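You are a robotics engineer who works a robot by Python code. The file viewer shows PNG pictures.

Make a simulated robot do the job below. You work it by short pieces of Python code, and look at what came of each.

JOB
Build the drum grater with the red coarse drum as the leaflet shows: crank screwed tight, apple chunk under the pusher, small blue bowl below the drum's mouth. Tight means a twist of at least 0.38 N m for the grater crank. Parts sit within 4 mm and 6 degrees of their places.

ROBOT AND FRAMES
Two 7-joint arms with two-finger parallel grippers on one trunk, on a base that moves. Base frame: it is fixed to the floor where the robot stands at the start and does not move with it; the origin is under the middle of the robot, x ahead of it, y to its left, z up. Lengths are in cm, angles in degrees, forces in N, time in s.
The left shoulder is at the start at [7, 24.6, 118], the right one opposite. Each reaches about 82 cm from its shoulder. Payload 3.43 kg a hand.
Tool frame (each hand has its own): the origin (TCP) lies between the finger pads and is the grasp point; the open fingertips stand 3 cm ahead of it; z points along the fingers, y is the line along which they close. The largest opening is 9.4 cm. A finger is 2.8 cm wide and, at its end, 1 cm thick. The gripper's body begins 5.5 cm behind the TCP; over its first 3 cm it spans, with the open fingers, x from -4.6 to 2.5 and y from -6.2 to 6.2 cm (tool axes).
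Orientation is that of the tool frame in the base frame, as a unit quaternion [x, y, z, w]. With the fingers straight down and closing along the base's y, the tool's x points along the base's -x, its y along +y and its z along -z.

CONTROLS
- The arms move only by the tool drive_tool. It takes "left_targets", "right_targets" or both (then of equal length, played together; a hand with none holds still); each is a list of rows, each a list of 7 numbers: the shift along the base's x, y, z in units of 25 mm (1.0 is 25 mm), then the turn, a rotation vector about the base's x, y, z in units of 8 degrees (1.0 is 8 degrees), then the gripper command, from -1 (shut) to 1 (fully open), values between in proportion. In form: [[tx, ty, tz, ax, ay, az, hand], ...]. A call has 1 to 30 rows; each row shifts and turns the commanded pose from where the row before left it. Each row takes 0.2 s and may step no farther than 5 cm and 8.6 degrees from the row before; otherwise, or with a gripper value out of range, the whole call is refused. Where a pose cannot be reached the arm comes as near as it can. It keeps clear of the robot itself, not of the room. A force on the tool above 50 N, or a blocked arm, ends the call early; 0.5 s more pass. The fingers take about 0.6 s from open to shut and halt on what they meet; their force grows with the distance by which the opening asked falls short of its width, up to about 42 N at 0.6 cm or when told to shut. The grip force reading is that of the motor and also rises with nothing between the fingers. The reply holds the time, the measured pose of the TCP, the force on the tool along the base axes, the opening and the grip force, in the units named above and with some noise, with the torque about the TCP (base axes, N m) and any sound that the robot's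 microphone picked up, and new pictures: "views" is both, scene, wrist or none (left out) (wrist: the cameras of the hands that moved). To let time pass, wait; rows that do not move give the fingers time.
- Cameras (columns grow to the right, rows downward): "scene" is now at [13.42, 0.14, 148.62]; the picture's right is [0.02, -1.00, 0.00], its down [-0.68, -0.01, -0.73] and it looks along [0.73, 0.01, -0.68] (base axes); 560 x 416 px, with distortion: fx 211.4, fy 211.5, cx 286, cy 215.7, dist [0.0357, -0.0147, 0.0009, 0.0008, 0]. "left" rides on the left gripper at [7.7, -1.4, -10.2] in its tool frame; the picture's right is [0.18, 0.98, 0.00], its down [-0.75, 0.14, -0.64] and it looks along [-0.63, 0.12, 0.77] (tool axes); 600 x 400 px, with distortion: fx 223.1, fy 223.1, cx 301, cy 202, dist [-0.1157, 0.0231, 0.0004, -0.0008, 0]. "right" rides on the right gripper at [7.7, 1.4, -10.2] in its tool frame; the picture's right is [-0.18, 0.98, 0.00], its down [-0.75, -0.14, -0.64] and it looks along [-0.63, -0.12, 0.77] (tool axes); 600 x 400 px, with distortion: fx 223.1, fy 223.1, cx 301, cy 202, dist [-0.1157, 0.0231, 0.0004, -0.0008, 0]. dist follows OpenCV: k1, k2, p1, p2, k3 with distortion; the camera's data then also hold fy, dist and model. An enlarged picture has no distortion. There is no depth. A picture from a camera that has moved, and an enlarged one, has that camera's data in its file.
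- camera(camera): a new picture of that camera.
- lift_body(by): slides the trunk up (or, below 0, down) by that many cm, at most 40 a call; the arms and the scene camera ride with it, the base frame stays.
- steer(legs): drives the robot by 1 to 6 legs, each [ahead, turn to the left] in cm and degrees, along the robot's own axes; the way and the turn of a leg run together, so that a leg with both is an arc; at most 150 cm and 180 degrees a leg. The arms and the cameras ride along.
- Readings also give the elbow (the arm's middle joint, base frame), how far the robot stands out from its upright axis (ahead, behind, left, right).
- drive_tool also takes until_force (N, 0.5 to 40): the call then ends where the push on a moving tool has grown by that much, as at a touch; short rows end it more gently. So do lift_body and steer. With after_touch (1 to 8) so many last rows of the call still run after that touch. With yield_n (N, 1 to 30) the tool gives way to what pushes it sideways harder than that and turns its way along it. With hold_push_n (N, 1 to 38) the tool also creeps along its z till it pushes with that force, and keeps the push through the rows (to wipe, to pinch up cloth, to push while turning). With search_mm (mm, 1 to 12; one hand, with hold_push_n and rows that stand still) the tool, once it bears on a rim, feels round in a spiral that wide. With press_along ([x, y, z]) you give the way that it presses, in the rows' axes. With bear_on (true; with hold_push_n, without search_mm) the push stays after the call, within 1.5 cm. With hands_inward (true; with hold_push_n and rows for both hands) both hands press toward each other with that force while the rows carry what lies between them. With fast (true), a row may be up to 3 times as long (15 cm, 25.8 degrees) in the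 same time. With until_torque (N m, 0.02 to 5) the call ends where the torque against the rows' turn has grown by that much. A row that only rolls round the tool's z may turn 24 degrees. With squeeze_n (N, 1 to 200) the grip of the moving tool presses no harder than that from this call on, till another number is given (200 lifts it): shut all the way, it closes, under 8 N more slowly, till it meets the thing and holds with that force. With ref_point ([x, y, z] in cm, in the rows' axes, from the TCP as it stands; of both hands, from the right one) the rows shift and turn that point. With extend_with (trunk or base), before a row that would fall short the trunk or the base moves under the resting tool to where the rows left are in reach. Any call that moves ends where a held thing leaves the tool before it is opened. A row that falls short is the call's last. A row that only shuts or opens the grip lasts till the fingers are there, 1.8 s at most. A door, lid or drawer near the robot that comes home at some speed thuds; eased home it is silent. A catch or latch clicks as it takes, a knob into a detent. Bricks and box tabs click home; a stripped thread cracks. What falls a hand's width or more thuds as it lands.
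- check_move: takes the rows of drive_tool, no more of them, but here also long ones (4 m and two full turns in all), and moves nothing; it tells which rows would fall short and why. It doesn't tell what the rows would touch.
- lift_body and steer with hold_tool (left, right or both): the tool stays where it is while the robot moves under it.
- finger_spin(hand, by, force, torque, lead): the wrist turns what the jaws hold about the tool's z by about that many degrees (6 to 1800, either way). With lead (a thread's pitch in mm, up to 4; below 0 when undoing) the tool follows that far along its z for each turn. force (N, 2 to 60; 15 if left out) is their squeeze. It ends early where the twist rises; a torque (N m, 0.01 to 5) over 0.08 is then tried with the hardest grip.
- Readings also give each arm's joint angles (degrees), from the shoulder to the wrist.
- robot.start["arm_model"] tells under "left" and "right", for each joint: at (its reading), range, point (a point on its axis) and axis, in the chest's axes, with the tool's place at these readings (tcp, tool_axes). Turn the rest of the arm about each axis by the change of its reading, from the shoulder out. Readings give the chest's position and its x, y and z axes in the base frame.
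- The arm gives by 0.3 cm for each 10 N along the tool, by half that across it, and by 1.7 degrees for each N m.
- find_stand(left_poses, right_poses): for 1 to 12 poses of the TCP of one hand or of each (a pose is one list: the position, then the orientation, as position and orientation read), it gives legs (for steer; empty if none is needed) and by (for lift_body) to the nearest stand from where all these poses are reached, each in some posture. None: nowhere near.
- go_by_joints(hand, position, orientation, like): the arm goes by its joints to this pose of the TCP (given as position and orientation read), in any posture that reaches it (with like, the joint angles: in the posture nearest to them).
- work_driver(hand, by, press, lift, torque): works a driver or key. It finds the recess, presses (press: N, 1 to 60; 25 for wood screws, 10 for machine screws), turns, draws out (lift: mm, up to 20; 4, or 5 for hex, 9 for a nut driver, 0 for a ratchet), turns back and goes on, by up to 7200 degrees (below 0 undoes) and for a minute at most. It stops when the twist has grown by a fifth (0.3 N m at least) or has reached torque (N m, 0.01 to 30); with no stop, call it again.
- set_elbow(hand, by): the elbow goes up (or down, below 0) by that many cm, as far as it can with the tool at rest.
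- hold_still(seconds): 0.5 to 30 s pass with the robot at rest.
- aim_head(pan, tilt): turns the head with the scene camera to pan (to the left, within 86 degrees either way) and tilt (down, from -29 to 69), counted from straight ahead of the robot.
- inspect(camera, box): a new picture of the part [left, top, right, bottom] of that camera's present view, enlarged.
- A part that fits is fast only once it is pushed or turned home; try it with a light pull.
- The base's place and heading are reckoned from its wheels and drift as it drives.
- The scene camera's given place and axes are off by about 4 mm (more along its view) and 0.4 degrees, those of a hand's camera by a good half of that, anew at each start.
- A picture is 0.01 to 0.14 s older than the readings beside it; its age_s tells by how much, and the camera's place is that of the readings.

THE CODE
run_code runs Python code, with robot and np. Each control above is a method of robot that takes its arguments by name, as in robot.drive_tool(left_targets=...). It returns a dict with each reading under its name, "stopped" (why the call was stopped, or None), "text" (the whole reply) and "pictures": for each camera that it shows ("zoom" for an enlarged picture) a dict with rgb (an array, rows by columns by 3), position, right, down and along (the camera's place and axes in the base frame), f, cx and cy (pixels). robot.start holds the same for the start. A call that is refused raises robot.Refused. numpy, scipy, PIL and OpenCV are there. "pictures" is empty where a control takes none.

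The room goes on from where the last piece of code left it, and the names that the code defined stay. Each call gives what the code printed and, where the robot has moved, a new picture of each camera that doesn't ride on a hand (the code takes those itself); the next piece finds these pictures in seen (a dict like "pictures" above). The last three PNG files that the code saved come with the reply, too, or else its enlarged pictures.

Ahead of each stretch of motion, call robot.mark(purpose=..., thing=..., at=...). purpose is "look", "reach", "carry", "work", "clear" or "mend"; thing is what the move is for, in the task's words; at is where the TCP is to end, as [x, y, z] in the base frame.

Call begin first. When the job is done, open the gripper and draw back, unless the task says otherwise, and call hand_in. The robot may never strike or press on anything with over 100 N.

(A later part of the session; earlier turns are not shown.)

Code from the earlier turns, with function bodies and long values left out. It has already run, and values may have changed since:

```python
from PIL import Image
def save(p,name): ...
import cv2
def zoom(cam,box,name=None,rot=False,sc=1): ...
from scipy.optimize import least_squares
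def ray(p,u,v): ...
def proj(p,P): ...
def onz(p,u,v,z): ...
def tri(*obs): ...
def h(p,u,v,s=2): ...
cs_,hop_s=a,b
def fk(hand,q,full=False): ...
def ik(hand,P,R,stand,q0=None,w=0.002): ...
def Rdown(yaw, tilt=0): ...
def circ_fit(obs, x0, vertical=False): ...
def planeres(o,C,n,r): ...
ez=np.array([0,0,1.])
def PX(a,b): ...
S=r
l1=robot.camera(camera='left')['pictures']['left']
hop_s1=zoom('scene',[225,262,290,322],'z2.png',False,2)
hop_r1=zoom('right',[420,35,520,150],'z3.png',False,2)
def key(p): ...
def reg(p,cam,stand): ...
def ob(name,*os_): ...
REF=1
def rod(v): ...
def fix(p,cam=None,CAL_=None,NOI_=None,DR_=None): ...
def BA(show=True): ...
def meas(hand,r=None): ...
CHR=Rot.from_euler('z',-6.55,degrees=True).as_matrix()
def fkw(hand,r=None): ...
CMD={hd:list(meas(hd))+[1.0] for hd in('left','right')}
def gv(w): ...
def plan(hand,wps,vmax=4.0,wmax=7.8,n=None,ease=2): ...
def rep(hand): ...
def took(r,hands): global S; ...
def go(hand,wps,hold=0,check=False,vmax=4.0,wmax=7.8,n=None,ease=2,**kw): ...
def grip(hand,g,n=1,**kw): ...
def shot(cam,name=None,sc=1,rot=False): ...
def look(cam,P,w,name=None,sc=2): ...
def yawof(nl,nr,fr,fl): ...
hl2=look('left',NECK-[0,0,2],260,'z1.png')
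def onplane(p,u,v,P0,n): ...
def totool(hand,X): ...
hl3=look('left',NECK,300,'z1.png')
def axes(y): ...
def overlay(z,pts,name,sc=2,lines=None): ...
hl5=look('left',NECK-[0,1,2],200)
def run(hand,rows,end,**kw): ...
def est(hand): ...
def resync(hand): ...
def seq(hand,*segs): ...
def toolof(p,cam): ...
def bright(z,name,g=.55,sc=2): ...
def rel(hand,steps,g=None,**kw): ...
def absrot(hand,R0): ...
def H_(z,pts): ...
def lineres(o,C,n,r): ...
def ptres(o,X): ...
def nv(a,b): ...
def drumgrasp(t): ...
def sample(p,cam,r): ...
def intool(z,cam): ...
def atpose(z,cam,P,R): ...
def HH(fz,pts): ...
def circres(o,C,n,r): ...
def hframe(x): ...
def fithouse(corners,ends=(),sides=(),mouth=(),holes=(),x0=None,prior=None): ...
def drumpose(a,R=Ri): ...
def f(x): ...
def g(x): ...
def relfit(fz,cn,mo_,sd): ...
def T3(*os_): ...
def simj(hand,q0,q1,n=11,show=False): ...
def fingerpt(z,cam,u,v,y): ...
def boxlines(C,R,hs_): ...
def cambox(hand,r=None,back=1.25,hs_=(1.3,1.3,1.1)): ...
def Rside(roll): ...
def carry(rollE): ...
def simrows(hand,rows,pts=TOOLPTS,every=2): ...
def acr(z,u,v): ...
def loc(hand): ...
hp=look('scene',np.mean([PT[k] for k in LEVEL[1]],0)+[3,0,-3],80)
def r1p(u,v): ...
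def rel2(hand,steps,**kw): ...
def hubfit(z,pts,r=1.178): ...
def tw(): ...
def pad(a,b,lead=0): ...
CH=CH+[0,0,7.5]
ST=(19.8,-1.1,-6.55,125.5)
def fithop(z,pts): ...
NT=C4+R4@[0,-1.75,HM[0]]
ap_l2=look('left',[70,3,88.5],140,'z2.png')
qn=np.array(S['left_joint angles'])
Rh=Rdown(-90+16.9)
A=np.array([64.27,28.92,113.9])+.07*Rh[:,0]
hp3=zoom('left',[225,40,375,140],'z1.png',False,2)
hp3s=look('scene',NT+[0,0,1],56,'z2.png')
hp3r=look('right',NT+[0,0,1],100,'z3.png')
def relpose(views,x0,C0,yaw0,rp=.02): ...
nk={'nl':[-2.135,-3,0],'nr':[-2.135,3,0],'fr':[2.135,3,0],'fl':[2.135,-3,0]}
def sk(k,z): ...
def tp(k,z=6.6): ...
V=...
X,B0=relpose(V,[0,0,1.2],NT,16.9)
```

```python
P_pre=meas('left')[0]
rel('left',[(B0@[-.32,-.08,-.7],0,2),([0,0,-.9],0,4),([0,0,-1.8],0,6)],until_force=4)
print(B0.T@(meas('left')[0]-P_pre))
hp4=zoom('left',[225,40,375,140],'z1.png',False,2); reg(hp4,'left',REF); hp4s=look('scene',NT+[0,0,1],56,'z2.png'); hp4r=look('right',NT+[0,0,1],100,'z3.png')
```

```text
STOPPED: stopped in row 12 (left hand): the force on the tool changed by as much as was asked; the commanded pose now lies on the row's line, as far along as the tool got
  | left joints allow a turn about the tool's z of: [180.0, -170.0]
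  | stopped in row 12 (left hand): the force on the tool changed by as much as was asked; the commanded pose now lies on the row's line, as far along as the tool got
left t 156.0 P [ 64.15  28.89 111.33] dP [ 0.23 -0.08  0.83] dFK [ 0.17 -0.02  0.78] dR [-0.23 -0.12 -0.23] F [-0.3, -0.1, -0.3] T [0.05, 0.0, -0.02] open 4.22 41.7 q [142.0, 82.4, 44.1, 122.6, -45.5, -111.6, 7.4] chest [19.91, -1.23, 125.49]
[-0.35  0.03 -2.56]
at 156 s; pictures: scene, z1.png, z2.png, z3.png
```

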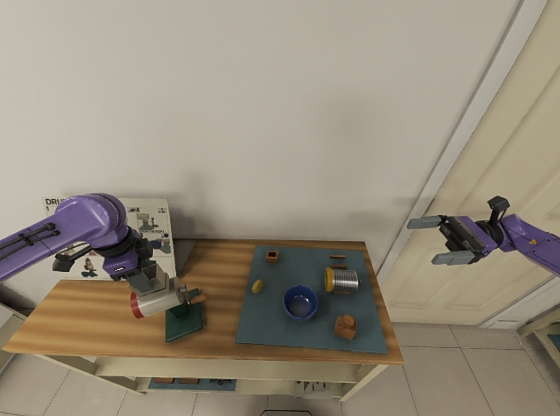

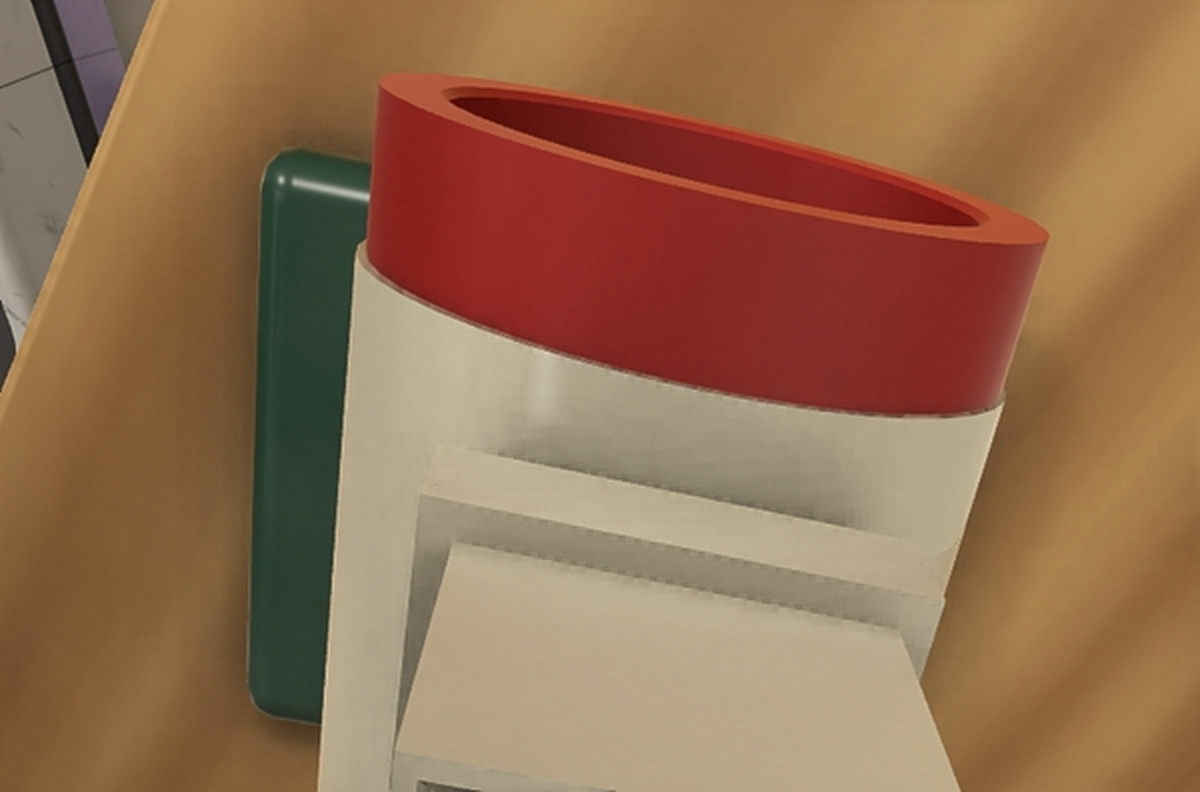

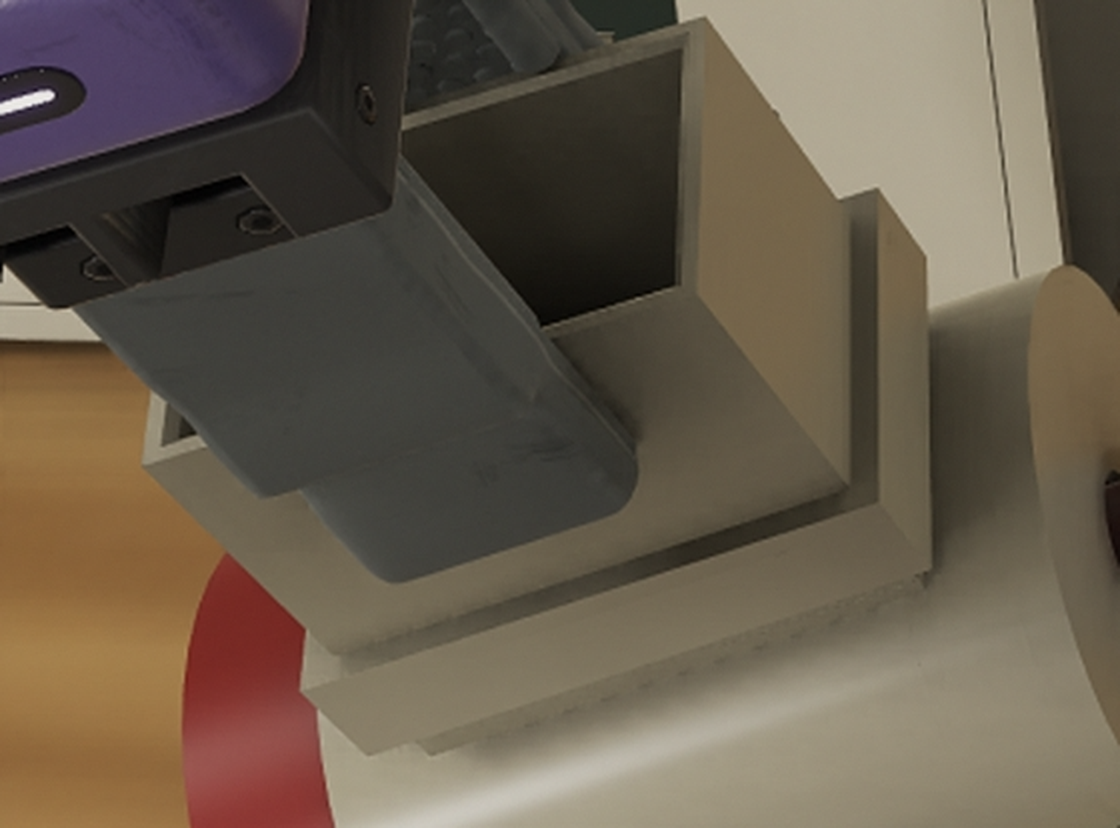

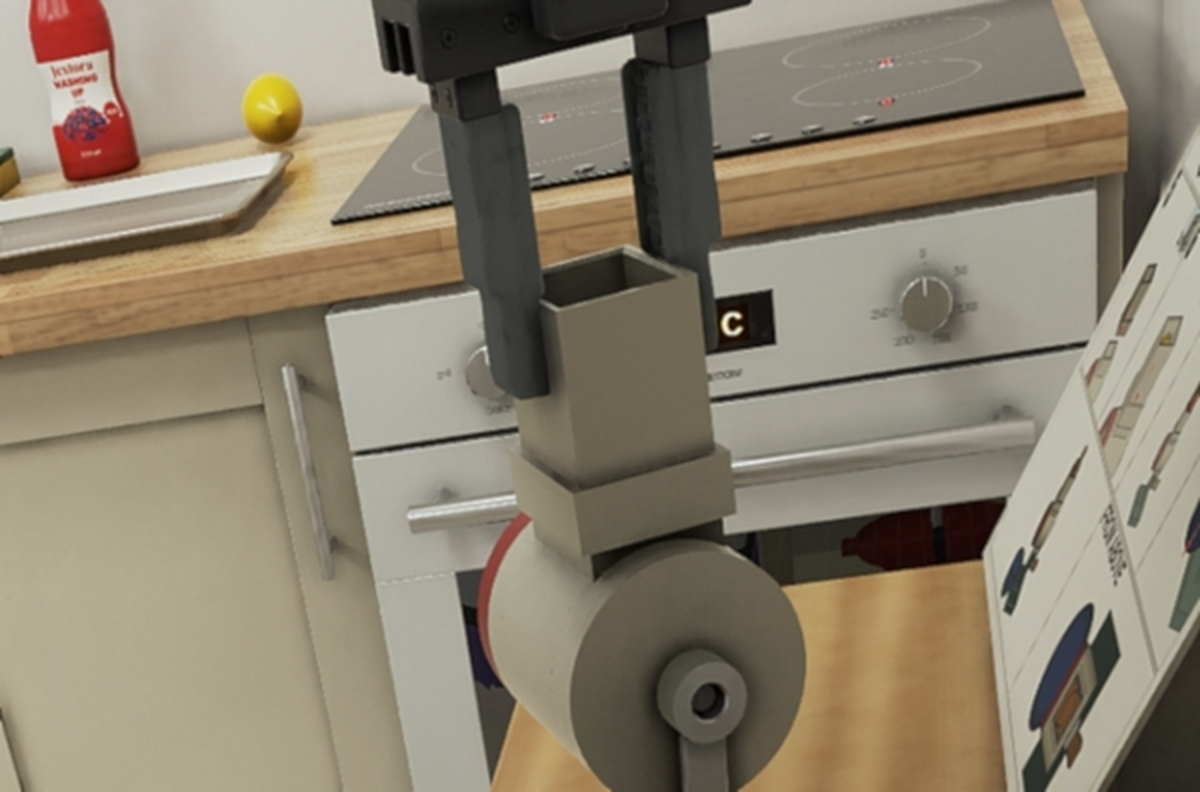

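```python
V=[(fix(hp4s),[(tp('nl',-2.35),433,756),(tp('nr',-2.35),927,588)],[(sk('nl',0),370,756),(sk('nr',0),932,569),(sk('fr',0),927,260),(sk('nl',1.78),300,690),(sk('nr',1.78),880,502),(sk('fr',1.78),877,187),(tp('nl'),142,465),(tp('nr'),697,291),(tp('fr'),706,17)]),
(fix(hp4r),[(tp('nr',-2.35),594,582)],[(sk('nr',0),583,557),(sk('fr',0),735,511),(sk('nl',1.78),510,451),(sk('nr',1.78),577,492),(sk('fr',1.78),730,449),(tp('nr'),557,310),(tp('fr'),697,272)])]
X,_=relpose(V,[0,0,-1.4],NT,16.9)
robot.mark(purpose='work',thing='hopper',at=meas('left')[0].tolist())
rel('left',[([0,0,-.45],0,2),(0,0,3)])
hp5r=look('right',NT+[0,0,1],100,'z3.png'); hp5s=look('scene',NT+[0,0,1],56,'z2.png')
lf6=zoom('scene',[75,232,125,269],'z1.png',False,2)
```

```text
moving - fixed (f,a,z) [ 0.04  0.04 -1.42] rot moving [-0.24  0.51 -0.33] rot fixed [-0.08  0.52 -0.21] cam shifts [ 0.2  -0.04  0.02  0.39  0.18 -0.22] max res 0.074
  | left_mean force: [-0.23, 0.87, 7.93]
  | right_mean force: [-0.08, 0.06, -0.02]
  | left joints allow a turn about the tool's z of: [180.0, -170.0]
left t 157.0 P [ 64.    28.92 111.29] dP [-0.15  0.03  0.41] dFK [-0.05  0.01  0.38] dR [ 0.09 -0.07  0.  ] F [-1.1, 0.6, 7.6] T [0.03, 0.22, -0.01] open 4.22 41.7 q [141.9, 82.2, 44.1, 122.5, -45.4, -111.5, 7.2] chest [19.75, -1.12, 125.5]
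at 157 s; pictures: scene, z3.png, z2.png, z1.png
```

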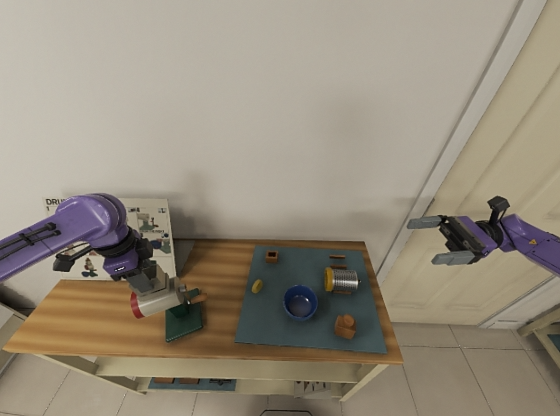

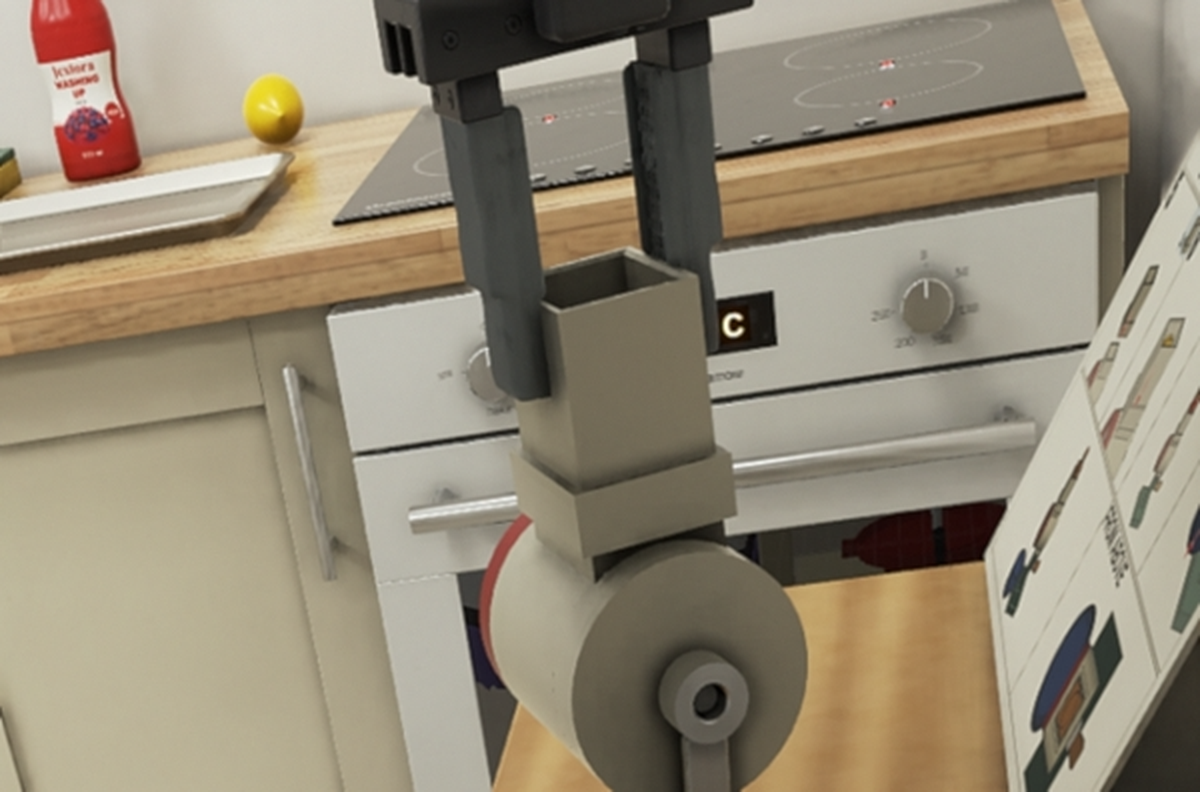

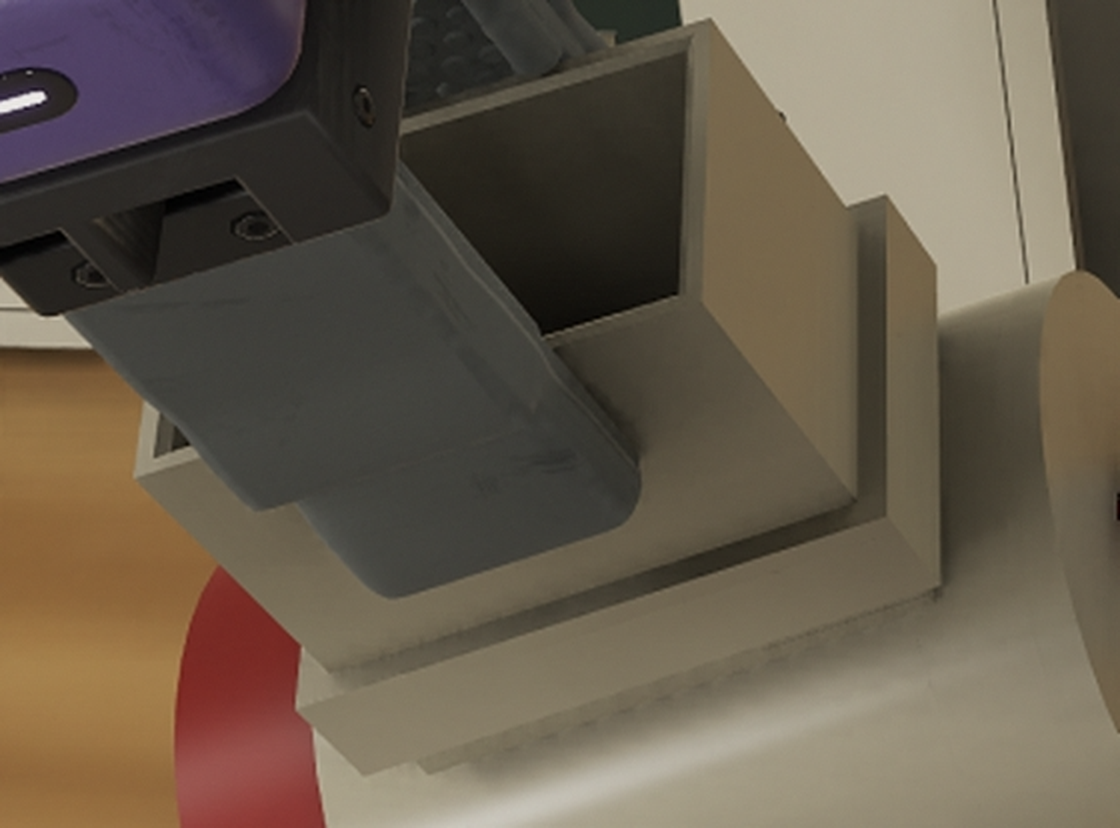

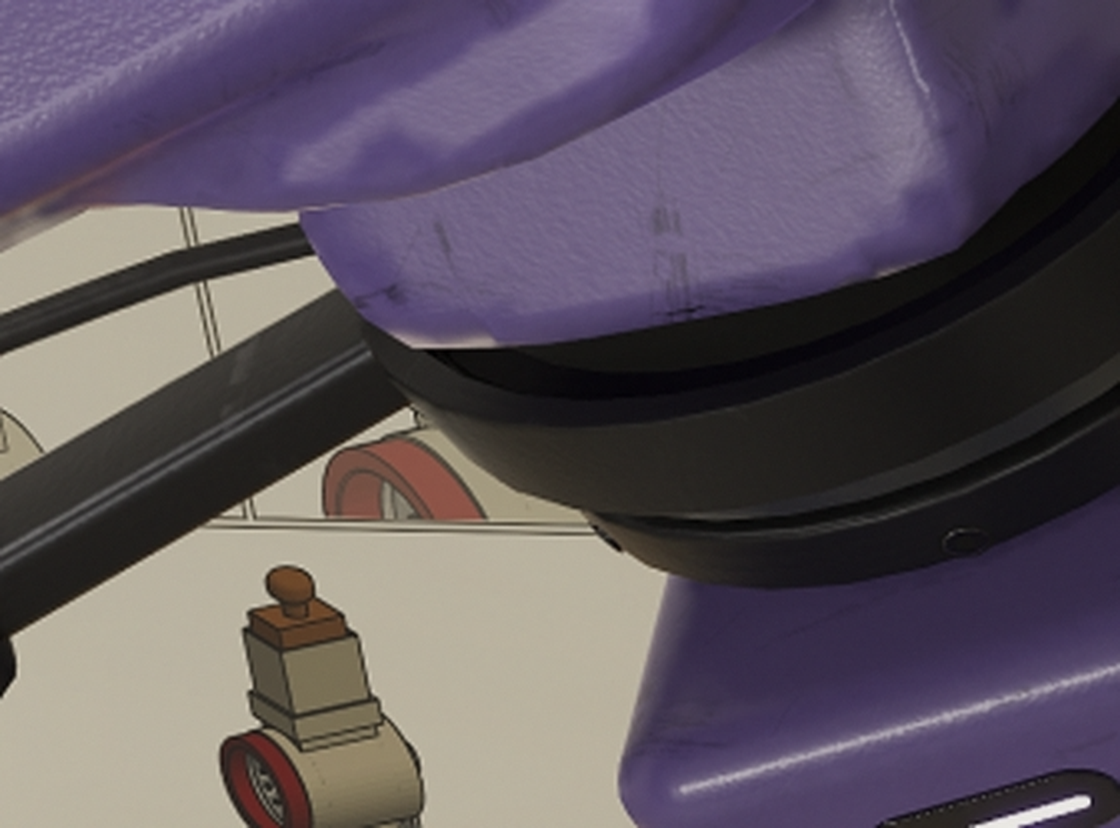

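```python
def amask(z):
    hsv=cv2.cvtColor(z['rgb'],cv2.COLOR_RGB2HSV).astype(int)
    m_=((hsv[...,0]>=19)&(hsv[...,0]<=32)&(hsv[...,1]>95)).astype(np.uint8)
    n,lab,st,cen=cv2.connectedComponentsWithStats(cv2.morphologyEx(m_,cv2.MORPH_OPEN,np.ones((3,3),np.uint8)))
    u,v=proj(fix(z),[70.5,3,88.5])[0]; i=1+np.argmin([np.hypot(*(cen[k]-[u,v]))+(1e3 if st[k,4]<300 else 0) for k in range(1,n)])
    pts=np.argwhere(lab==i)[:,::-1]; hull=cv2.convexHull(pts.astype(np.int32)); m2=np.zeros_like(m_); cv2.fillConvexPoly(m2,hull,1); return cv2.dilate(m2,np.ones((3,3),np.uint8)),st[i,4],cen[i]-[u,v]
g=np.mgrid[66:75:.08,-1.5:7.5:.08,87.2:91.5:.08].reshape(3,-1).T; keep=np.ones(len(g),bool)
for z in (hop_s,hop_s1,hop_r1,hl2,hl3,hl5,ap_l2,hp):
    m_,a_,d_=amask(z); uv=np.round(proj(fix(z),g)).astype(int); ok=(uv[:,0]>=0)&(uv[:,0]<m_.shape[1])&(uv[:,1]>=0)&(uv[:,1]<m_.shape[0])
    k=np.zeros(len(g),bool); k[ok]=m_[uv[ok,1],uv[ok,0]]>0; keep&=k; print(a_,d_,keep.sum())
m_,a_,d_=amask(l1); uv=np.round(proj(fix(l1),g)).astype(int); keep&=m_[np.clip(uv[:,1],0,399),np.clip(uv[:,0],0,599)]>0
Vx=g[keep]; c=Vx.mean(0); w_,v_=np.linalg.eigh(np.cov((Vx-c)[:,:2].T)); la=v_[:,1]*np.sign(v_[0,1]); yA=np.degrees(np.arctan2(la[1],la[0])); print(c,yA)
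Q=np.c_[(Vx-c)[:,:2]@la,(Vx-c)[:,:2]@[-la[1],la[0]],Vx[:,2]]
for z0 in np.arange(87.2,91,.32):
    s_=Q[np.abs(Q[:,2]-z0)<.05]
    if len(s_): print(round(z0,2),s_[:,0].min().round(2),s_[:,0].max().round(2),s_[:,1].min().round(2),s_[:,1].max().round(2))
im=np.zeros((500,1800),np.uint8)
for k,(i,j) in enumerate([(0,1),(0,2),(1,2)]):
    for a_,b_ in np.unique(np.c_[Q[:,i]*80+300+600*k,250-(Q[:,j]-(88.7 if j==2 else 0))*80].round().astype(int),axis=0): cv2.circle(im,(int(a_),int(b_)),3,200,-1)
Image.fromarray(im).save('z1.png'); APC=c
print('ridge',T3((hop_s,447,232),(hop_s1,499,200),(hl3,927,284)),T3((hop_s,540,140),(hop_s1,567,100)))
```

```text
7008 [-22.    -4.78] 134777
5647 [-18.43  -5.35] 112470
4930 [11.56  5.06] 92554
2797 [-21.97   7.25] 59239
2835 [-25.96   7.85] 54010
5073 [-28.78  11.32] 53742
39912 [-43.99  -5.13] 49376
5683 [-18.15  -5.54] 49346
[71.36  3.9  88.38] -37.794587032527915
87.2 -2.42 2.26 -1.38 1.62
87.52 -2.45 2.23 -1.39 1.57
87.84 -2.47 2.17 -1.4 1.54
88.16 -2.4 2.14 -1.37 1.38
88.48 -2.36 2.11 -1.32 1.2
88.8 -2.17 2.02 -1.25 1.04
89.12 -1.88 1.88 -1.17 0.88
89.44 -1.64 1.65 -1.11 0.7
89.76 -1.39 1.42 -0.98 0.54
90.08 -1.11 1.21 -0.9 0.37
90.4 -0.84 0.96 -0.82 0.19
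90.72 -0.52 0.67 -0.71 -0.05
ridge (array([71.7 ,  4.42, 86.63]), [0.38, 0.31, 0.42]) (array([72.3 ,  2.72, 89.24]), [0.07, 0.07])
at 157 s; pictures: z1.png
```

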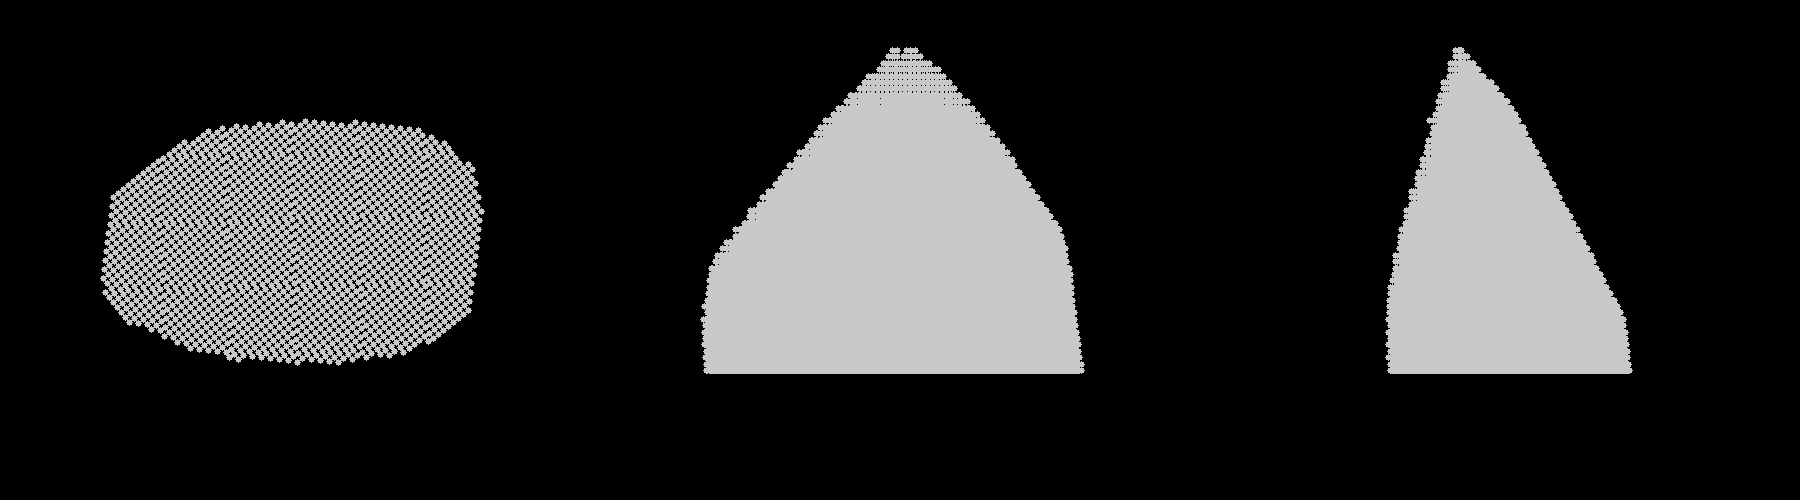

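```python
apr=look('right',[71.3,4,88.5],100,'z1.png'); aps=look('scene',[71.3,4,88.5],40,'z2.png')
Ga=np.array([71.3,4.02,90.4]); Ra=Rdown(-36)
P=CMD['left'][0]
r0_=[[0,0,.4/2.5,0,0,0,gv(6.5)],[0,0,0,0,0,0,gv(6.5)]]
keep=list(CMD['left']); CMD['left']=[P+[0,0,.4],keep[1],gv(6.5)]
r1_,e1=plan('left',[([64.15,28.9,115.6],None,None)],vmax=2.5,ease=1); CMD['left']=e1
r2_,e2=plan('left',[([66,21,115.5],Rdown(-63),None),([70.8,6,100],Rdown(-39),gv(5.5)),(Ga+[0,0,4.5],Ra,gv(5))],vmax=3.8); CMD['left']=e2
print(robot.check_move(left_targets=r0_+r1_+r2_+[[0,0,-4.5/2.5,0,0,0,0],[-.2,.8,15/2.5,0,0,-1,0],[-1.9,6,10.3/2.5,0,0,-2.5,0],[-.75,3.15,-.5,0,0,-1.1,0]])['text'],len(r0_+r1_+r2_))
CMD['left']=keep
```

```text
every row is in reach 17
at 157 s; pictures: scene, z1.png, z2.png
```

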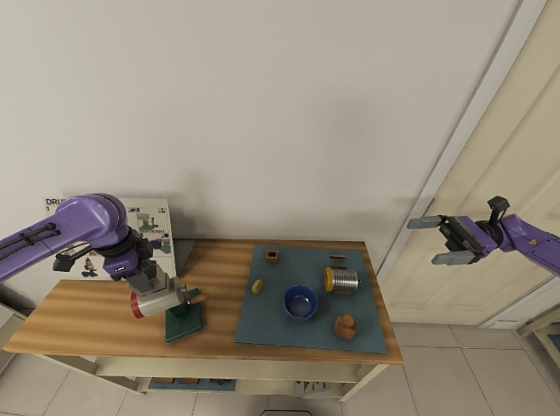

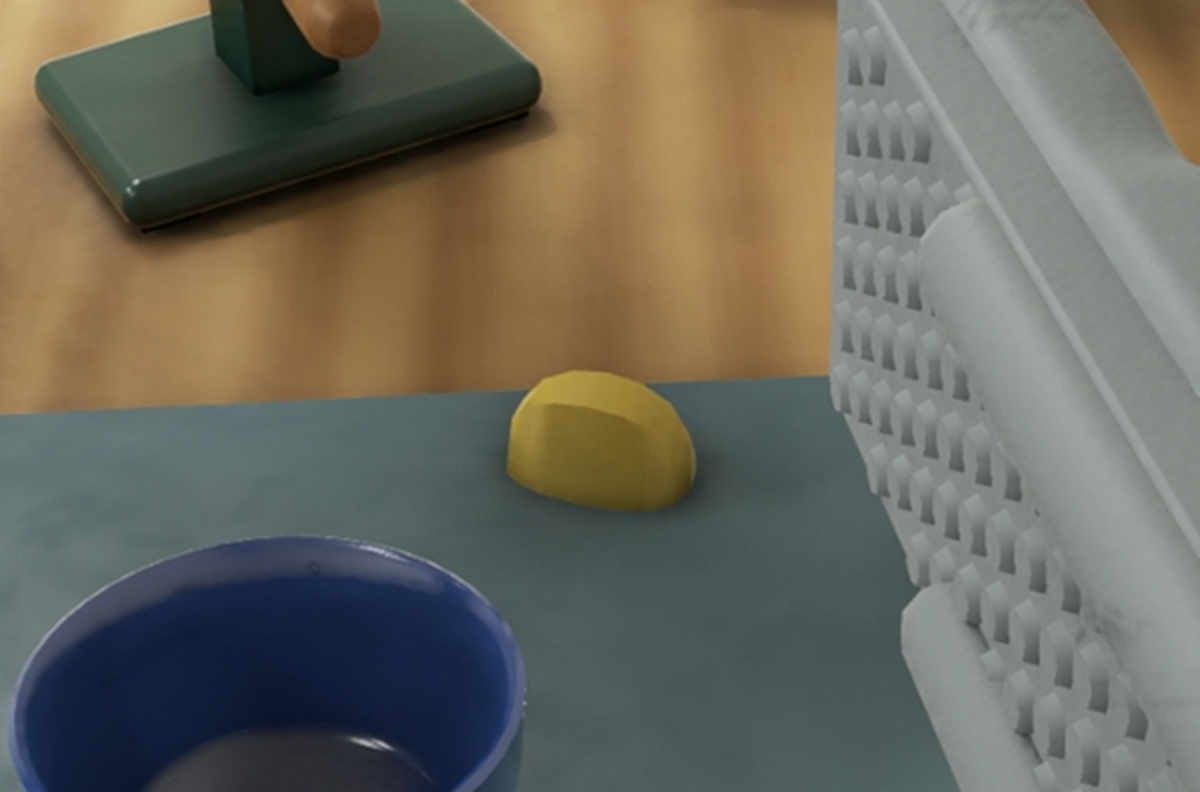

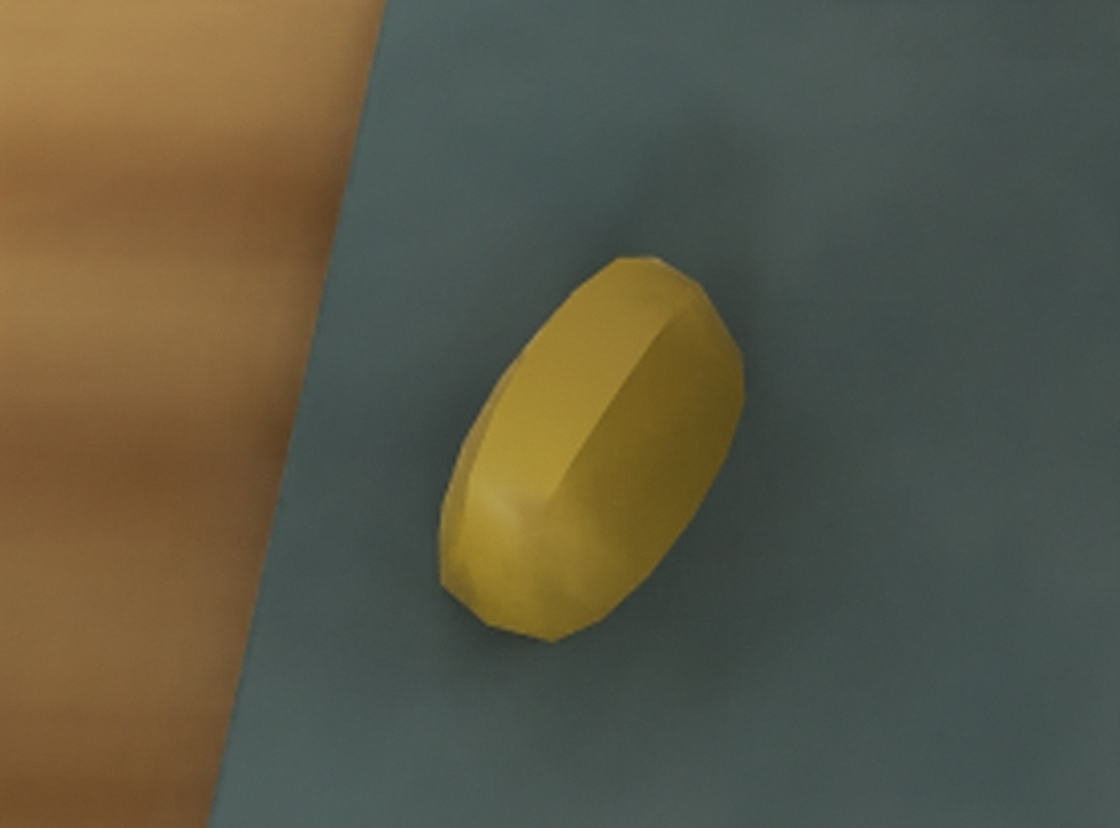

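```python
robot.mark(purpose='clear',thing='hopper',at=[64.15,28.9,115.6])
run('left',r0_+r1_,e1); assert not S['stopped']
ht_l=look('left',NT+[0,0,5.2],170,'z1.png'); ht_s=look('scene',NT+[0,0,3],60); ht_r=look('right',NT+[0,0,3],100)
robot.mark(purpose='reach',thing='apple chunk',at=Ga.tolist())
run('left',r2_,e2)
ap3=look('left',[71.3,4,88.2],140,'z2.png'); ht_s2=look('scene',NT+[0,0,3],60,'z3.png')
```

```text
| left joints allow a turn about the tool's z of: [180.0, -170.0]
left t 158.6 P [ 64.16  28.8  115.62] dP [ 0.01 -0.1   0.02] dFK [ 0.04 -0.03  0.02] dR [0.16 0.02 0.  ] F [-0.5, -0.2, 0.1] T [0.0, -0.01, 0.01] open 6.52 0.0 q [146.9, 80.1, 45.7, 120.5, -36.7, -118.3, 10.6] chest [19.83, -1.16, 125.53]
  | left joints allow a turn about the tool's z of: [230.0, -180.0]
left t 161.6 P [71.16  3.97 94.81] dP [-0.14 -0.05 -0.09] dFK [-0.15 -0.02  0.03] dR [-0.04 -0.11 -0.11] F [0.1, -0.1, 0.2] T [-0.02, 0.04, 0.01] open 4.98 0.1 q [108.3, 22.3, 47.5, 94.0, -54.7, -64.5, 47.6] chest [19.77, -1.25, 125.4]
at 162 s; pictures: scene, z1.png, z2.png, z3.png
```

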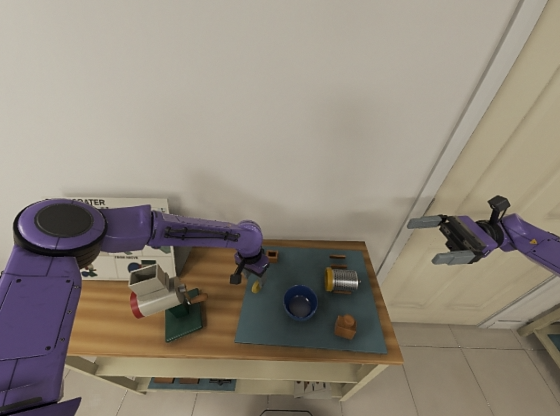

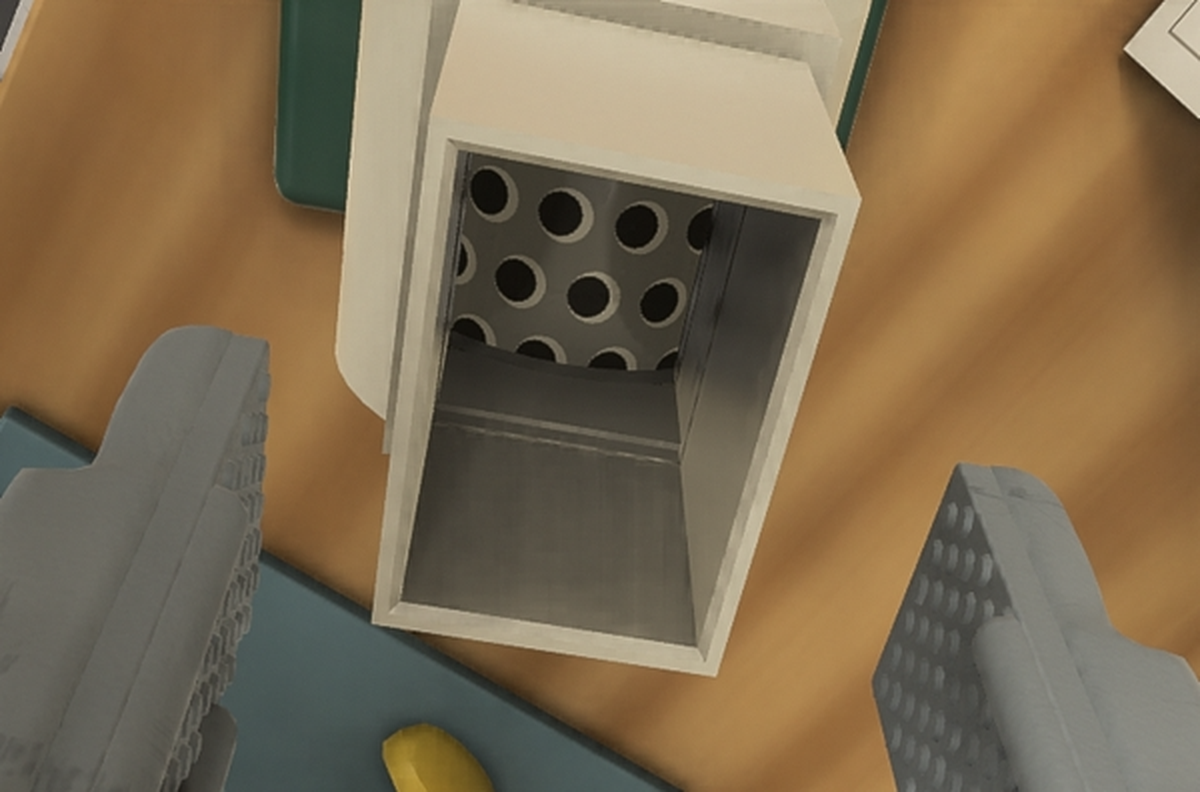

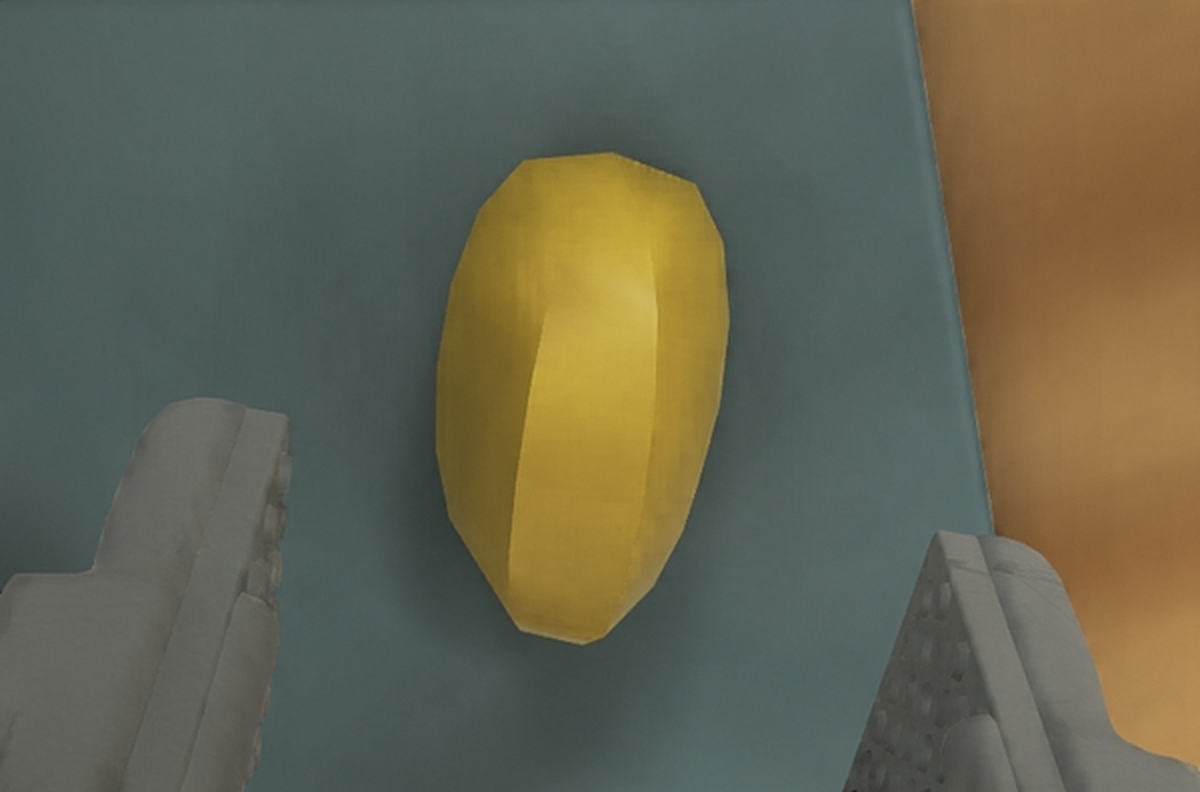

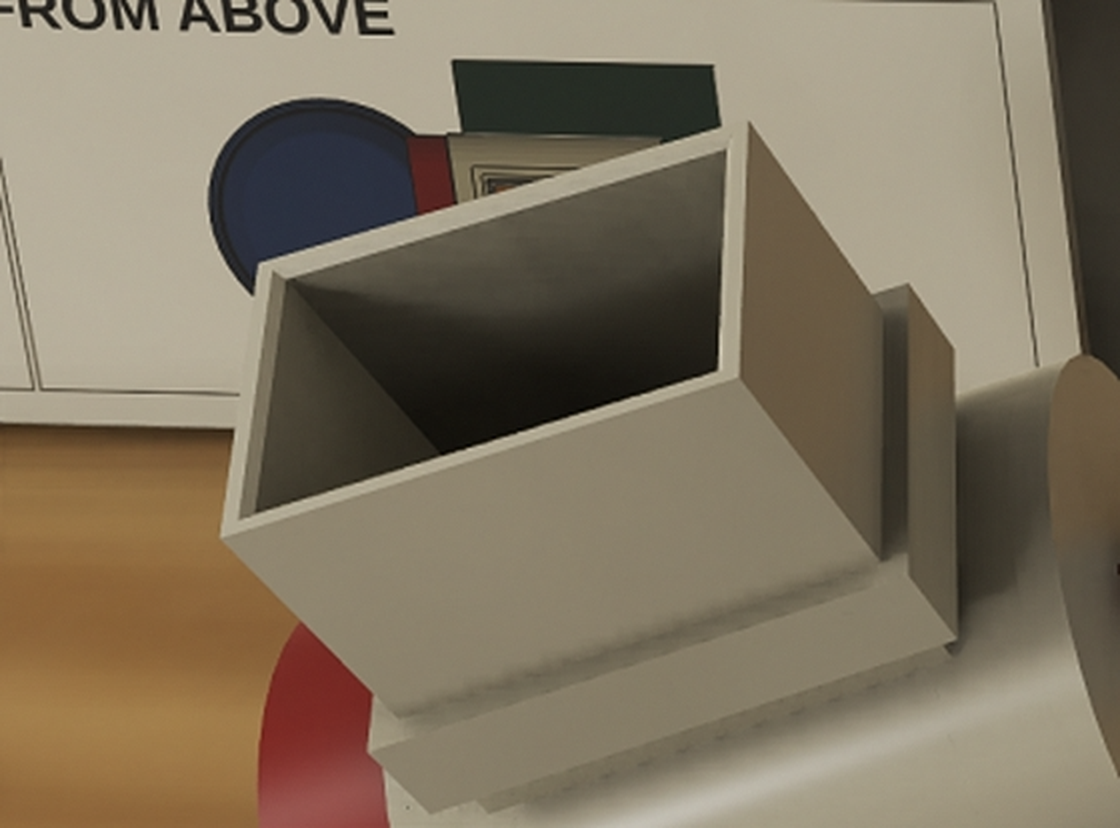

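```python
fz=intool(ap3,'left'); W=np.array([onplane(*h(fz,u,v),[0,0,7.45],ez) for u,v in [(523,160),(613,152),(697,184),(723,240),(729,320),(720,410),(688,520),(656,582),(450,520),(436,450),(437,370),(452,290),(480,210)]]); print(W[:,:2].T)
(cx_,cy_),(w1,w2),an=cv2.fitEllipse((W[:,:2]*100).astype(np.float32)); print(cx_/100,cy_/100,w1/100,w2/100,an)
fz=intool(ht_l,'left'); Mh={(430,120):[2.99,-2.14,0],(861,200):[2.99,2.14,0],(717,677):[-2.99,2.14,0],(372,623):[-2.99,-2.14,0]}
s=least_squares(lambda x:np.concatenate([ptres(h(fz,*uv),x[:3]+rod(np.radians([0,0,x[3]]))@m_) for uv,m_ in Mh.items()]),[0,0,4.5,0]); print('hopper top in tool',s.x); HTOP=e1[0]+e1[1]@s.x[:3]; RH=e1[1]@rod(np.radians([0,0,s.x[3]])); print(HTOP,np.degrees(np.arctan2(RH[1,1],RH[0,1])))
oy=(W[:,1].max()+W[:,1].min())/2; ox=W[:,0].max()-2.2; print(ox,oy); assert abs(ox)<.5 and abs(oy)<.5
go('left',[(CMD['left'][0]+Ra@[ox,oy,4.55],None,gv(4))],vmax=1.6)
grip('left',-1,squeeze_n=12)
BOXA=[210,80,390,200]
ap4=zoom('left',BOXA,'z1.png',False,2); reg(ap4,'left',REF); ap4s=look('scene',[71.3,4,88.5],40,'z2.png')
```

```text
[[ 2.04  2.27  2.12  1.65  0.88 -0.07 -1.37 -2.19 -1.85 -1.07 -0.19  0.67  1.5 ]
 [-1.03 -0.2   0.65  1.02  1.27  1.41  1.37  1.19 -1.18 -1.44 -1.55 -1.52 -1.36]]
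-0.2515640640258789 -0.04285226345062256 3.0284628295898437 5.478095703125 85.61954498291016
hopper top in tool [-0.02 -0.07  4.59 -0.05]
[ 64.1   28.84 111.01] 16.725455059592804
0.06624970901171512 -0.06939982173028425
  | left joints allow a turn about the tool's z of: [230.0, -180.0]
left t 163.0 P [71.22  3.85 90.19] dP [ 0.01 -0.15 -0.16] dFK [-0.08 -0.1  -0.11] dR [ 0.18  0.18 -0.  ] F [-0.3, -0.7, -0.2] T [0.0, -0.04, -0.01] open 3.98 0.0 q [102.0, 20.1, 46.6, 89.8, -58.9, -60.7, 47.0] chest [19.82, -1.17, 125.53]
  | left_mean force: [-0.01, 0.09, 0.17]
  | right_mean force: [-0.09, -0.17, 0.06]
  | left joints allow a turn about the tool's z of: [230.0, -180.0]
left t 164.7 P [71.19  3.88 90.15] dP [-0.02 -0.12 -0.2 ] dFK [-0.09 -0.01 -0.21] dR [ 0.18  0.18 -0.  ] F [0.3, 0.1, 0.7] T [-0.02, 0.03, -0.01] open 2.69 11.0 q [102.0, 20.1, 46.4, 89.8, -58.9, -60.5, 46.9] chest [19.81, -1.17, 125.53]
at 165 s; pictures: scene, z1.png, z2.png
```

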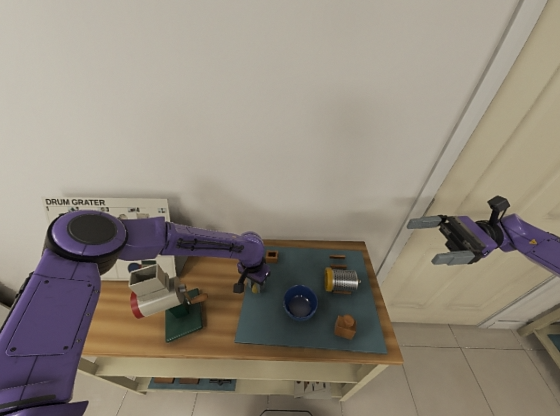

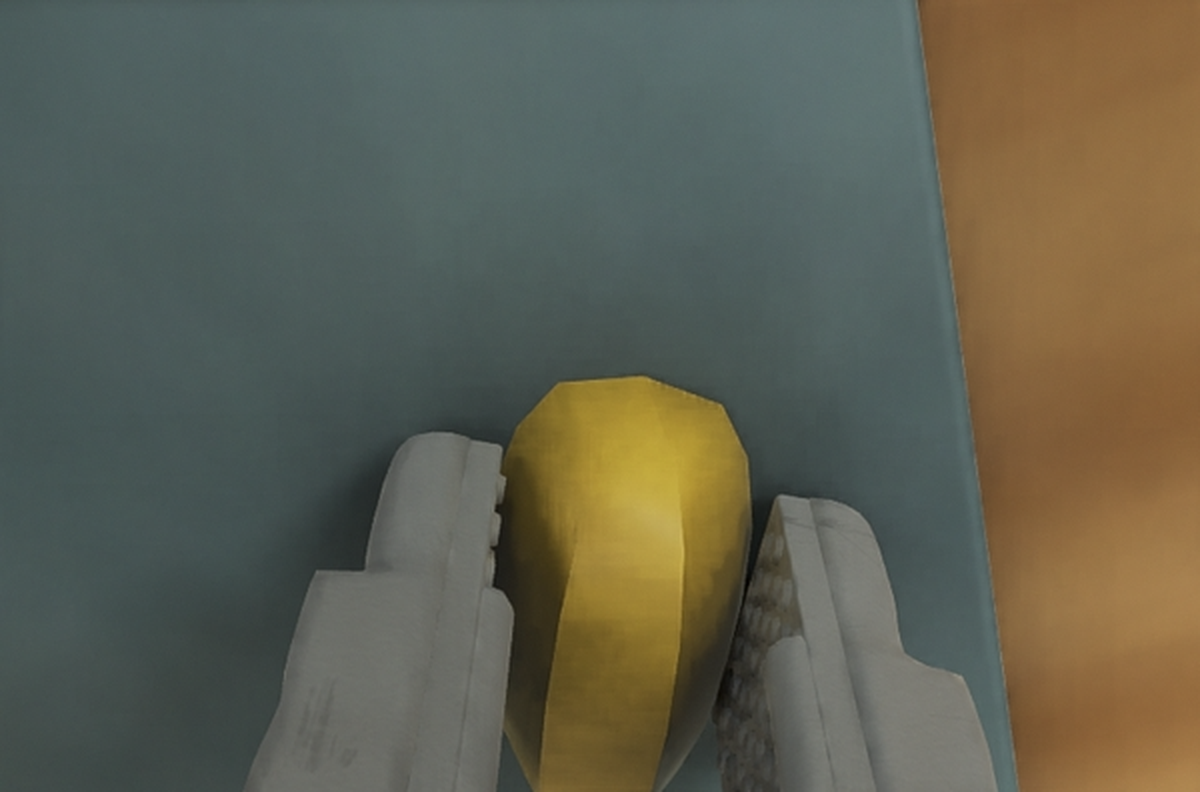

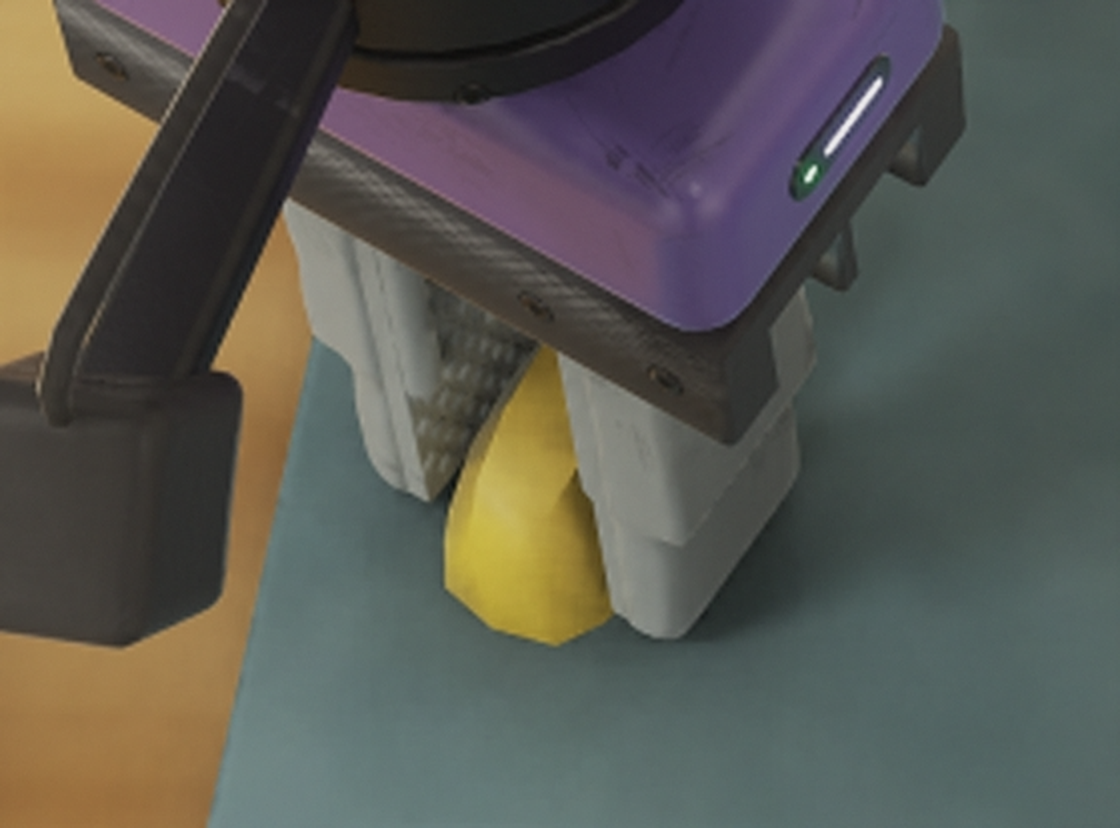

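```python
RH=Rdown(-90+16.8); DROP=np.array([HTOP[0],HTOP[1],111.01+3.0+.25])
robot.mark(purpose='carry',thing='apple chunk',at=DROP.tolist())
go('left',[(CMD['left'][0]+[0,0,2],None,None)],vmax=1,hold=1)
ap5=zoom('left',BOXA); Image.fromarray(np.hstack([ap4['rgb'],ap5['rgb']])).save('z1.png'); ap5r=look('right',[71.3,4,90.5],100,'z2.png')
ap6=zoom('left',[240,120,360,200],'z3.png',False,2); reg(ap6,'left',REF)
wpA=[([70.5,8,105],Rdown(-44),None),([66.3,21,116.2],Rdown(-66),None),(DROP+[0,0,1.1],RH,None)]
go('left',wpA+[(DROP,None,None)],check=True)
```

```text
| left joints allow a turn about the tool's z of: [230.0, -180.0]
left t 166.2 P [71.17  3.91 92.24] dP [-0.04 -0.09 -0.11] dFK [-0.06 -0.01 -0.08] dR [ 0.18  0.18 -0.  ] F [-0.5, 0.1, -0.3] T [0.0, 0.02, 0.02] open 2.69 11.0 q [105.0, 20.9, 46.6, 91.7, -56.7, -62.1, 47.1] chest [19.83, -1.17, 125.53]
13 every row is in reach
at 166 s; pictures: scene, z1.png, z2.png, z3.png
```

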